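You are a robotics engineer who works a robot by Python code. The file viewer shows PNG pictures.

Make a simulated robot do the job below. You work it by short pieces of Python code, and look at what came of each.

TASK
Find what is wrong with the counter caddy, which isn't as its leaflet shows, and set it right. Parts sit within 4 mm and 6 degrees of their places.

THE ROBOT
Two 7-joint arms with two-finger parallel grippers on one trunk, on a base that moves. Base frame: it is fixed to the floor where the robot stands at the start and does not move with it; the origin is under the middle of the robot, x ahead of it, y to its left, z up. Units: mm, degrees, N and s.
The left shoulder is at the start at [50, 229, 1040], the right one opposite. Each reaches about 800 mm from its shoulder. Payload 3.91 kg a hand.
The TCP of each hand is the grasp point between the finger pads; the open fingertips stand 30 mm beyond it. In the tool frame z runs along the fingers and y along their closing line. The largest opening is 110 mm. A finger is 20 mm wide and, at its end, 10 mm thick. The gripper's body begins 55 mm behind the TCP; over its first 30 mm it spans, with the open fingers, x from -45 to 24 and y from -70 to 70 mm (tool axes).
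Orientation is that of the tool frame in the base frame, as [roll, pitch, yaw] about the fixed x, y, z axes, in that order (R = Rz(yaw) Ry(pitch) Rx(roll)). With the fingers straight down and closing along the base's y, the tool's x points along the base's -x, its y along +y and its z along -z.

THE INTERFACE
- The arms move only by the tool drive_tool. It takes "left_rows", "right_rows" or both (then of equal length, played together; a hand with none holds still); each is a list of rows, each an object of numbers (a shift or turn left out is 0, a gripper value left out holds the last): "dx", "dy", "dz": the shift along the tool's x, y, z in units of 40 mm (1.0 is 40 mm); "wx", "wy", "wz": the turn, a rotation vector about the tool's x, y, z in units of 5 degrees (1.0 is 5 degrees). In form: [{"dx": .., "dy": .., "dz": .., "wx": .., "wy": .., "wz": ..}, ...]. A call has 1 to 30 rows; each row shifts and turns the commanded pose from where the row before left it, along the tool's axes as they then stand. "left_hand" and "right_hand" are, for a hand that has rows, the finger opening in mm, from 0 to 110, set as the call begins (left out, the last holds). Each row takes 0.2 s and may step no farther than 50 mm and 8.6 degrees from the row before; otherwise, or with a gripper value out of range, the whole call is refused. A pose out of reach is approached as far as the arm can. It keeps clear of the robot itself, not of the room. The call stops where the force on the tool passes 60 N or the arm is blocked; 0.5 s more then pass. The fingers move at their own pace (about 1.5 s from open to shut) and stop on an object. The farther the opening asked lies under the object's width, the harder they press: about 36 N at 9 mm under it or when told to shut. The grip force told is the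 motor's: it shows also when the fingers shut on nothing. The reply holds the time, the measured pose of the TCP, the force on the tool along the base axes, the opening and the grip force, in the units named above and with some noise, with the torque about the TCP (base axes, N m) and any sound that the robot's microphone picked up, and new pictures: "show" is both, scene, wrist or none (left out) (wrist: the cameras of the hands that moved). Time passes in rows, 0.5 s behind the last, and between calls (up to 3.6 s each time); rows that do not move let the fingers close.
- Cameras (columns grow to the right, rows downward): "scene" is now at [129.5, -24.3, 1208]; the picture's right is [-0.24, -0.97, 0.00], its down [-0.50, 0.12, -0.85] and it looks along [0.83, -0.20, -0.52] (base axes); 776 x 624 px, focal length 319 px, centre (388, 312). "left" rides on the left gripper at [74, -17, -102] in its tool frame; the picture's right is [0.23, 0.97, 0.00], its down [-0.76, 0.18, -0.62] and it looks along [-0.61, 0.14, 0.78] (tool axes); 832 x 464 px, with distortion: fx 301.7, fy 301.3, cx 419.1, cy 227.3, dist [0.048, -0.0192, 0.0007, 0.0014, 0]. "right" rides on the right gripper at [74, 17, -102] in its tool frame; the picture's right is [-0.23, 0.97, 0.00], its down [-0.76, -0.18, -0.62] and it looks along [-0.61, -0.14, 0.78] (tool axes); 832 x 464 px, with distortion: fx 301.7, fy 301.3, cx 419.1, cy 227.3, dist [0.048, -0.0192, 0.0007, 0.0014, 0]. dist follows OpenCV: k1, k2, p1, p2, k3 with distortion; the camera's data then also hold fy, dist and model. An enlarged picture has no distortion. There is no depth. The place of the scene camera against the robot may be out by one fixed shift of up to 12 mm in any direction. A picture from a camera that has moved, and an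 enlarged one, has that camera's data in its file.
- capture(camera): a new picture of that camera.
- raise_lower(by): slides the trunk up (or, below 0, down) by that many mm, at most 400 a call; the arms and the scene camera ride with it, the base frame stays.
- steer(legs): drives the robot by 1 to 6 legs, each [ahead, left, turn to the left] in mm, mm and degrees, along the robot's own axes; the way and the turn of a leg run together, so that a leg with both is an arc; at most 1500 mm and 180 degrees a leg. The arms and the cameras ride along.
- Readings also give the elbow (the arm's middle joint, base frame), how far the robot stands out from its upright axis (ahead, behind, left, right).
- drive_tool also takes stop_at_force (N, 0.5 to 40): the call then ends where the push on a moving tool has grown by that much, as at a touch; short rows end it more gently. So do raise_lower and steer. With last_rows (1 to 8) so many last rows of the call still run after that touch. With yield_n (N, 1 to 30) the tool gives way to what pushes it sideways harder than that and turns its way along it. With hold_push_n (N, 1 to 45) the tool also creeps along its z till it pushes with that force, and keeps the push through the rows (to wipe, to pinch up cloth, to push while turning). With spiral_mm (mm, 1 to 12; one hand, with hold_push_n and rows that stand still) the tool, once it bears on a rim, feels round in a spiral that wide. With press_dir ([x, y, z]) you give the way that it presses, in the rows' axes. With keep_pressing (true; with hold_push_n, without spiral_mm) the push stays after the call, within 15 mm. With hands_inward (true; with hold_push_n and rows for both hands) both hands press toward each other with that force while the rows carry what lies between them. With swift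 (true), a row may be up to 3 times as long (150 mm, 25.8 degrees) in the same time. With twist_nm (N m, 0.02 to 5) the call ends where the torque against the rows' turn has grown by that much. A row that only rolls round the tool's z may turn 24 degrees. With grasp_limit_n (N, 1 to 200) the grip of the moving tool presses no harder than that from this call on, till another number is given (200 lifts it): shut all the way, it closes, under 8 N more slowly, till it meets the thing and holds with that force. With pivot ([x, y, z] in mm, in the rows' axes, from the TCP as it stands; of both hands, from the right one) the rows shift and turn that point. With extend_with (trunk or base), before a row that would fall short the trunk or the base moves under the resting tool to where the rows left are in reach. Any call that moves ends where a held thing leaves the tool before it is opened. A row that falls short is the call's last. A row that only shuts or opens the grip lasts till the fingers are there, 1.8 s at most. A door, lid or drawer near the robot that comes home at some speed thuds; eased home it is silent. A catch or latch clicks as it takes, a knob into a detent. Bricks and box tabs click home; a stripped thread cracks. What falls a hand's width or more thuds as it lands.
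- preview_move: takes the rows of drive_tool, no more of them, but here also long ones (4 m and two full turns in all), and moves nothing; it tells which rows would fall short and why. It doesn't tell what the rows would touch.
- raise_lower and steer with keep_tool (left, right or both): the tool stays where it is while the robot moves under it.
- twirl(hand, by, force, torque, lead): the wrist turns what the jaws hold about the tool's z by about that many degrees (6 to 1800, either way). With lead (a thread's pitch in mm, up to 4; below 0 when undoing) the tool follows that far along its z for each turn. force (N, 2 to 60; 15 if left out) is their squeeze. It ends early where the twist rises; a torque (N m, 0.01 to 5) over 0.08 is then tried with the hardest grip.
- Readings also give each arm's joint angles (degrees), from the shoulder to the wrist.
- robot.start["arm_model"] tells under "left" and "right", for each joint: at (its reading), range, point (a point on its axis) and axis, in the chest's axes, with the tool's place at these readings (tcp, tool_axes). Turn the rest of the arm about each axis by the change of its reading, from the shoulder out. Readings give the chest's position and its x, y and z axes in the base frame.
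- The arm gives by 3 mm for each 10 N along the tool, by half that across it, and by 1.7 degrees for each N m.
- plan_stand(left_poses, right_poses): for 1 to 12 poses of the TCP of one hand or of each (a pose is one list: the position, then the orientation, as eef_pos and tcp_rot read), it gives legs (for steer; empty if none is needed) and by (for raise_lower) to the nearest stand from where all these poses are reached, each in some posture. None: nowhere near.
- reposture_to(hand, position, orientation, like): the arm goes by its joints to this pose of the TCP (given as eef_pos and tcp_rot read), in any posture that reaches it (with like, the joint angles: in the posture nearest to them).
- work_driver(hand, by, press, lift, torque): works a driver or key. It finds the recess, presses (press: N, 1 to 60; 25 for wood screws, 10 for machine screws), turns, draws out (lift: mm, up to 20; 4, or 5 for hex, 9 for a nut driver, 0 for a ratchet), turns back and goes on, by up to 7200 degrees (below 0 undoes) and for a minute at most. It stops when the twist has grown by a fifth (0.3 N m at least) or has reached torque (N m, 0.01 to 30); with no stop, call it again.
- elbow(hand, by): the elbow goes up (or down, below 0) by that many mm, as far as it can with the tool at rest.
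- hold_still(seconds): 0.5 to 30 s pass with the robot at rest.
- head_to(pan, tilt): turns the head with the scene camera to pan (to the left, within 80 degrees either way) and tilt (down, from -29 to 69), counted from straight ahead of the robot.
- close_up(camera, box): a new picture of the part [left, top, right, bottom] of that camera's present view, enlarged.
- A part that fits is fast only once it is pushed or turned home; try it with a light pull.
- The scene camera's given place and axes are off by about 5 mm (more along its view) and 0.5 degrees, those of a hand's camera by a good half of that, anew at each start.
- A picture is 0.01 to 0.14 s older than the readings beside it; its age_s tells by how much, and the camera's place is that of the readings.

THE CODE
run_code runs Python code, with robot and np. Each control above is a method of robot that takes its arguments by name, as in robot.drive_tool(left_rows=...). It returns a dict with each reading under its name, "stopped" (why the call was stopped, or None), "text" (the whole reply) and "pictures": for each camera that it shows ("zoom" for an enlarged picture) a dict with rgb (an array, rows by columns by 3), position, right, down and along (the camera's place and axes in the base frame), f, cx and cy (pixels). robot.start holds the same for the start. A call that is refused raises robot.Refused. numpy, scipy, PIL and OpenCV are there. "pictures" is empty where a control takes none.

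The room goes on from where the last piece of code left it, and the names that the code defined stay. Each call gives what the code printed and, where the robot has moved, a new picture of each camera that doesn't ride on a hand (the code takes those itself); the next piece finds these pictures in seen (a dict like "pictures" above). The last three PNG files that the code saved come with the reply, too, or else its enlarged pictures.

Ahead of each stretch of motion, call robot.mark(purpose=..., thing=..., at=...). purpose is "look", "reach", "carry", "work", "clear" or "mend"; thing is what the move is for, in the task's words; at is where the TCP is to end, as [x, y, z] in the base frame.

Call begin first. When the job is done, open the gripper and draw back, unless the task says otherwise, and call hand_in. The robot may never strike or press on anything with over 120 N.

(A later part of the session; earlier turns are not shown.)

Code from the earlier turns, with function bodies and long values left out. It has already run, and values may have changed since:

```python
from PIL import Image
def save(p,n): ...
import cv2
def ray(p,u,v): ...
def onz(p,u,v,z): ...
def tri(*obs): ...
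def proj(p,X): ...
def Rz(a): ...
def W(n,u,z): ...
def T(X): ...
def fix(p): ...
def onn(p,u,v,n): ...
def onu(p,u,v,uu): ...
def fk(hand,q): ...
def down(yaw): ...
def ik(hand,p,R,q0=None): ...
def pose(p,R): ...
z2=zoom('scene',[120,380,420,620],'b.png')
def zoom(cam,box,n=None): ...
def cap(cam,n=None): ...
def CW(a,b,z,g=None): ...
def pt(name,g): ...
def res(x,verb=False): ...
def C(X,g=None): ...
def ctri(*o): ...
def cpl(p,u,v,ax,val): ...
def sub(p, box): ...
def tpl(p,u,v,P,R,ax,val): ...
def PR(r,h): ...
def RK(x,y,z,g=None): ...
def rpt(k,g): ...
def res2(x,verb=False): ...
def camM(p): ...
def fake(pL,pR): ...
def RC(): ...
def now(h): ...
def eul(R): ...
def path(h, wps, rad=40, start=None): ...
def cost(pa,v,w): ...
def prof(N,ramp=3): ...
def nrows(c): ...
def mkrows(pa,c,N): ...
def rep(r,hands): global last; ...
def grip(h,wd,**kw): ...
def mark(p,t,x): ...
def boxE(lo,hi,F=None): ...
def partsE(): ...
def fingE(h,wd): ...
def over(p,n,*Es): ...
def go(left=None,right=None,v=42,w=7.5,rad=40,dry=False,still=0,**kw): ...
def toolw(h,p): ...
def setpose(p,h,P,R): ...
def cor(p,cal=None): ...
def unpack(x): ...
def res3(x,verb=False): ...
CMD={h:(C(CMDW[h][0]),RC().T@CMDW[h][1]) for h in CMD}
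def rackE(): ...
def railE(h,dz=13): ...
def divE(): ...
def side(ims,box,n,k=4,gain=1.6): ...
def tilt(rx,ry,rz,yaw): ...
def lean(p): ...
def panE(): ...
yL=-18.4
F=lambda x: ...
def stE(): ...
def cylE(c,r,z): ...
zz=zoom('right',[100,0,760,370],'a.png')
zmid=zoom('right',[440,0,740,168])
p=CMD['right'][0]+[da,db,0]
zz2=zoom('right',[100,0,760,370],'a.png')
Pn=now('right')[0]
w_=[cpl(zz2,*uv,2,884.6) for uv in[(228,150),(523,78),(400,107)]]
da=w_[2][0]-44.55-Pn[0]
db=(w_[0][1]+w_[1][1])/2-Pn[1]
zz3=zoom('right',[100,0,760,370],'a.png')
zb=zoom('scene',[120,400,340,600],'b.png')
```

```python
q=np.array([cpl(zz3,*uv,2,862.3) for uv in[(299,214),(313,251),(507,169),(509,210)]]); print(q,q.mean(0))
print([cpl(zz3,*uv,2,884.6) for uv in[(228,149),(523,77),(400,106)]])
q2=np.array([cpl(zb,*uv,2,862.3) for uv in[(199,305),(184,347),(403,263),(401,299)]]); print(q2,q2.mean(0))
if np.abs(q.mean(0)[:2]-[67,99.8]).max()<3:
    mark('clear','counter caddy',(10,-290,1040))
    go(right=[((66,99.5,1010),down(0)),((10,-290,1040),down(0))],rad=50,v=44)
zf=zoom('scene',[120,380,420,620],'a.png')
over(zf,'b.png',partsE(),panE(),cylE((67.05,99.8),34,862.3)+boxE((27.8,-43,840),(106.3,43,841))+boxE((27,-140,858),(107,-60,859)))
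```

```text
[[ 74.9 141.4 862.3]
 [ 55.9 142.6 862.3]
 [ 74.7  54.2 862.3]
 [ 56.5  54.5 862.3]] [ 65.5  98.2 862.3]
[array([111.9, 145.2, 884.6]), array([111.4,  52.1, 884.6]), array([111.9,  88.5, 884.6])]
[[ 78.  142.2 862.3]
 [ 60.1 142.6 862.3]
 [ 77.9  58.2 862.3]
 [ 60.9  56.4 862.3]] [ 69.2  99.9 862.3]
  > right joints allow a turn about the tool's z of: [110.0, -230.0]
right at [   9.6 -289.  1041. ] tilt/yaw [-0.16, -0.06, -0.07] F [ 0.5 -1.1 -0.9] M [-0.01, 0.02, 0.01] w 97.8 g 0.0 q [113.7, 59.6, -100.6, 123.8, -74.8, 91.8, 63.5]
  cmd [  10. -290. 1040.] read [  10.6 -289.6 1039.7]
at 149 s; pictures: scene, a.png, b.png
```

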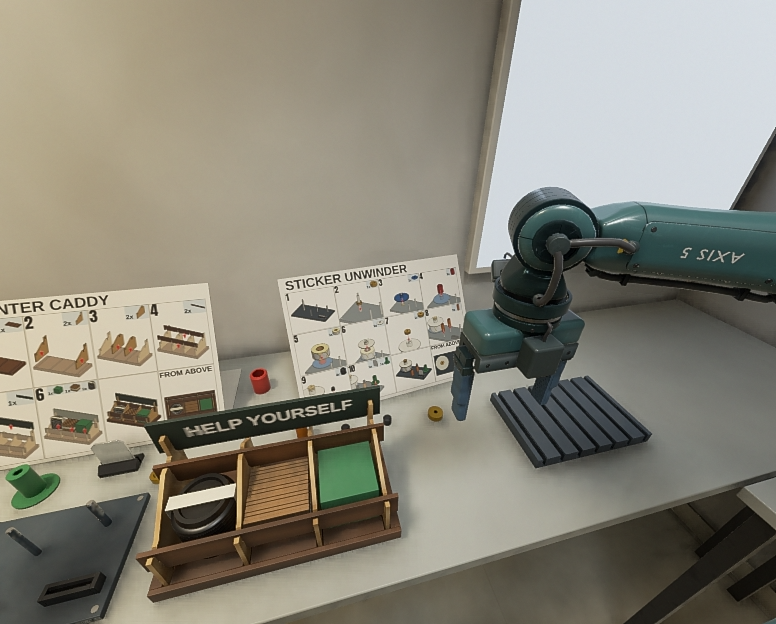

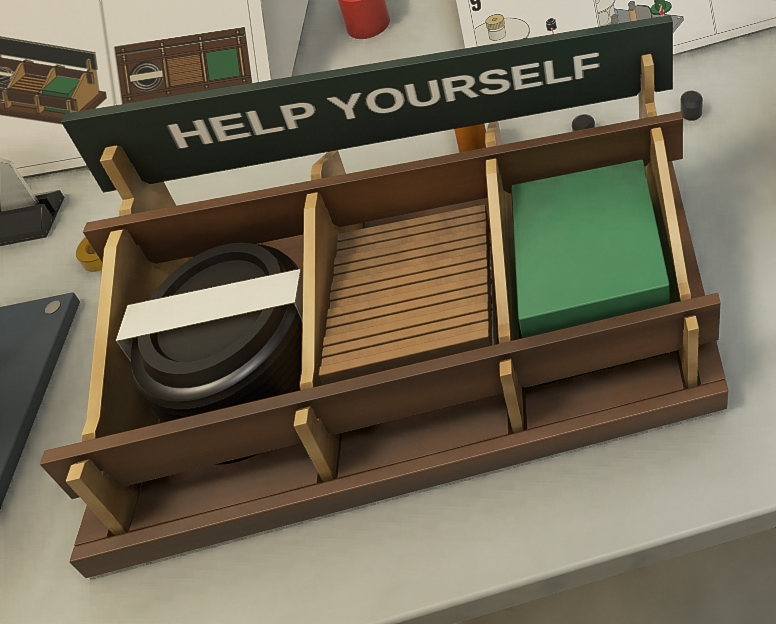

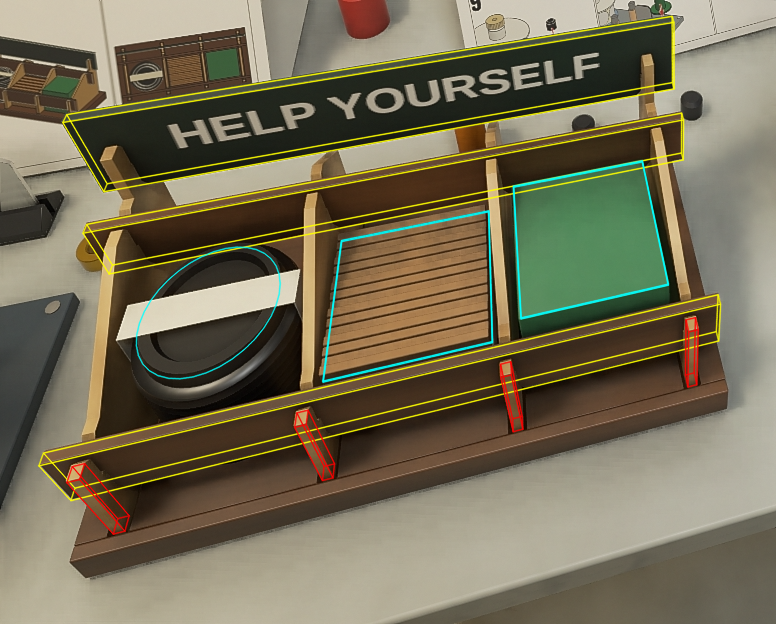

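```python
zq=zoom('scene',[230,440,345,535],'a.png')
print('pack FR',ctri((zmid,479,320),(zz2,718,204),(zf,488,336),(zb,634,341)))
print('post ref',ctri((zmid,505,381),(zz2,731,236),(zf,513,374),(zb,663,389)))
X=ctri((zmid,479,320),(zz2,718,204),(zf,488,336),(zb,634,341))[0]
c=np.array([cpl(zb,*uv,2,X[2]) for uv in[(634,341),(430,392),(630,183),(452,218)]]); print(c,c.mean(0))
c=np.array([ctri((zz3,*u),(zb,*v))[0] for u,v in zip([(299,214),(313,251),(507,169),(509,210)],[(199,305),(184,347),(403,263),(401,299)])]); print(c,c.mean(0))
print('lids foot',cpl(zb,327,494,2,783.8))
Image.fromarray(cv2.addWeighted(z2['rgb'],.5,zf['rgb'],.5,0)).save('b.png')
```

```text
pack FR (array([ 28.3, -41.5, 845.7]), [0.9, 0.8, 0.1, 0.4])
post ref (array([  6.8, -53.2, 844.1]), [1.3, 1.0, 0.5, 0.3])
[[ 28.4 -41.9 845.7]
 [ 26.9  43.3 845.7]
 [107.1 -41.8 845.7]
 [107.5  44.  845.7]] [ 67.5   0.9 845.7]
[[ 76.1 140.5 865.1]
 [ 58.  141.  865.8]
 [ 75.9  56.  866. ]
 [ 58.6  55.2 865.9]] [ 67.1  98.2 865.7]
lids foot [ 26.1  99.7 783.8]
at 149 s; pictures: a.png, b.png
```

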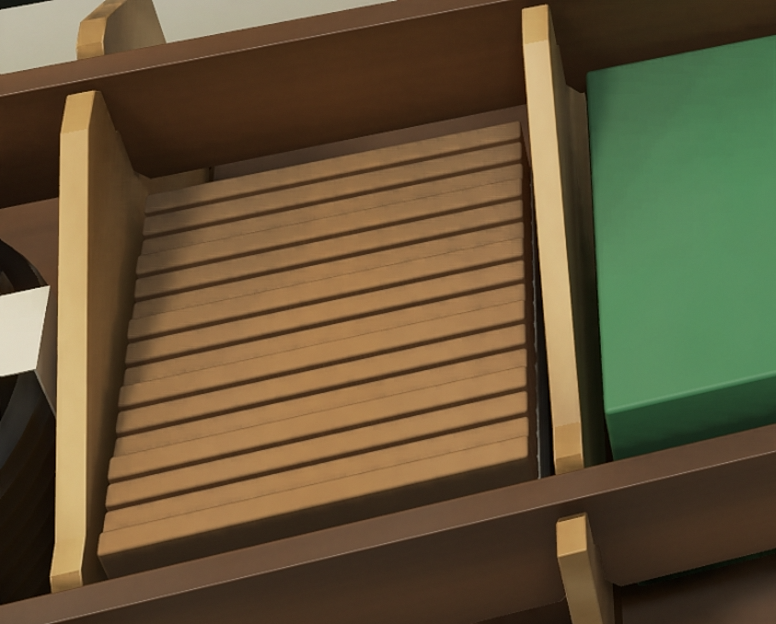

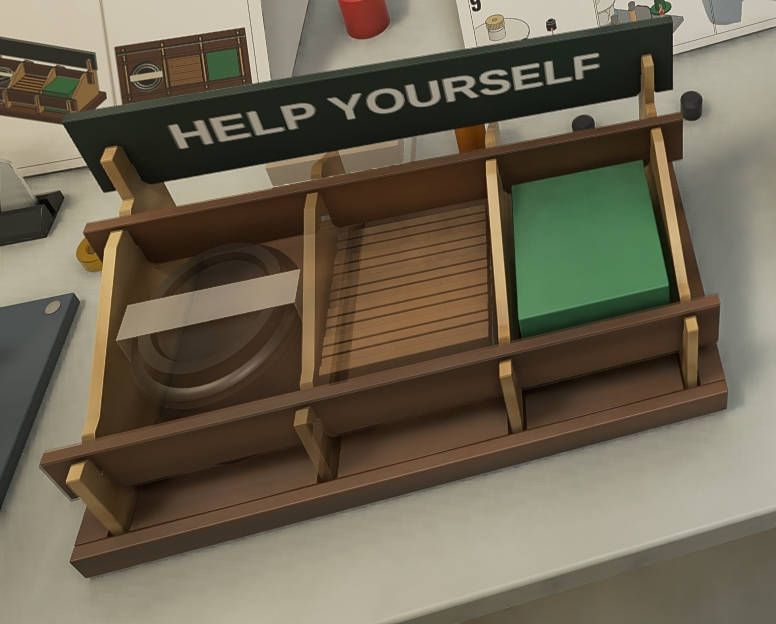

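Request:
hand_in()

```text
Handed in.
```

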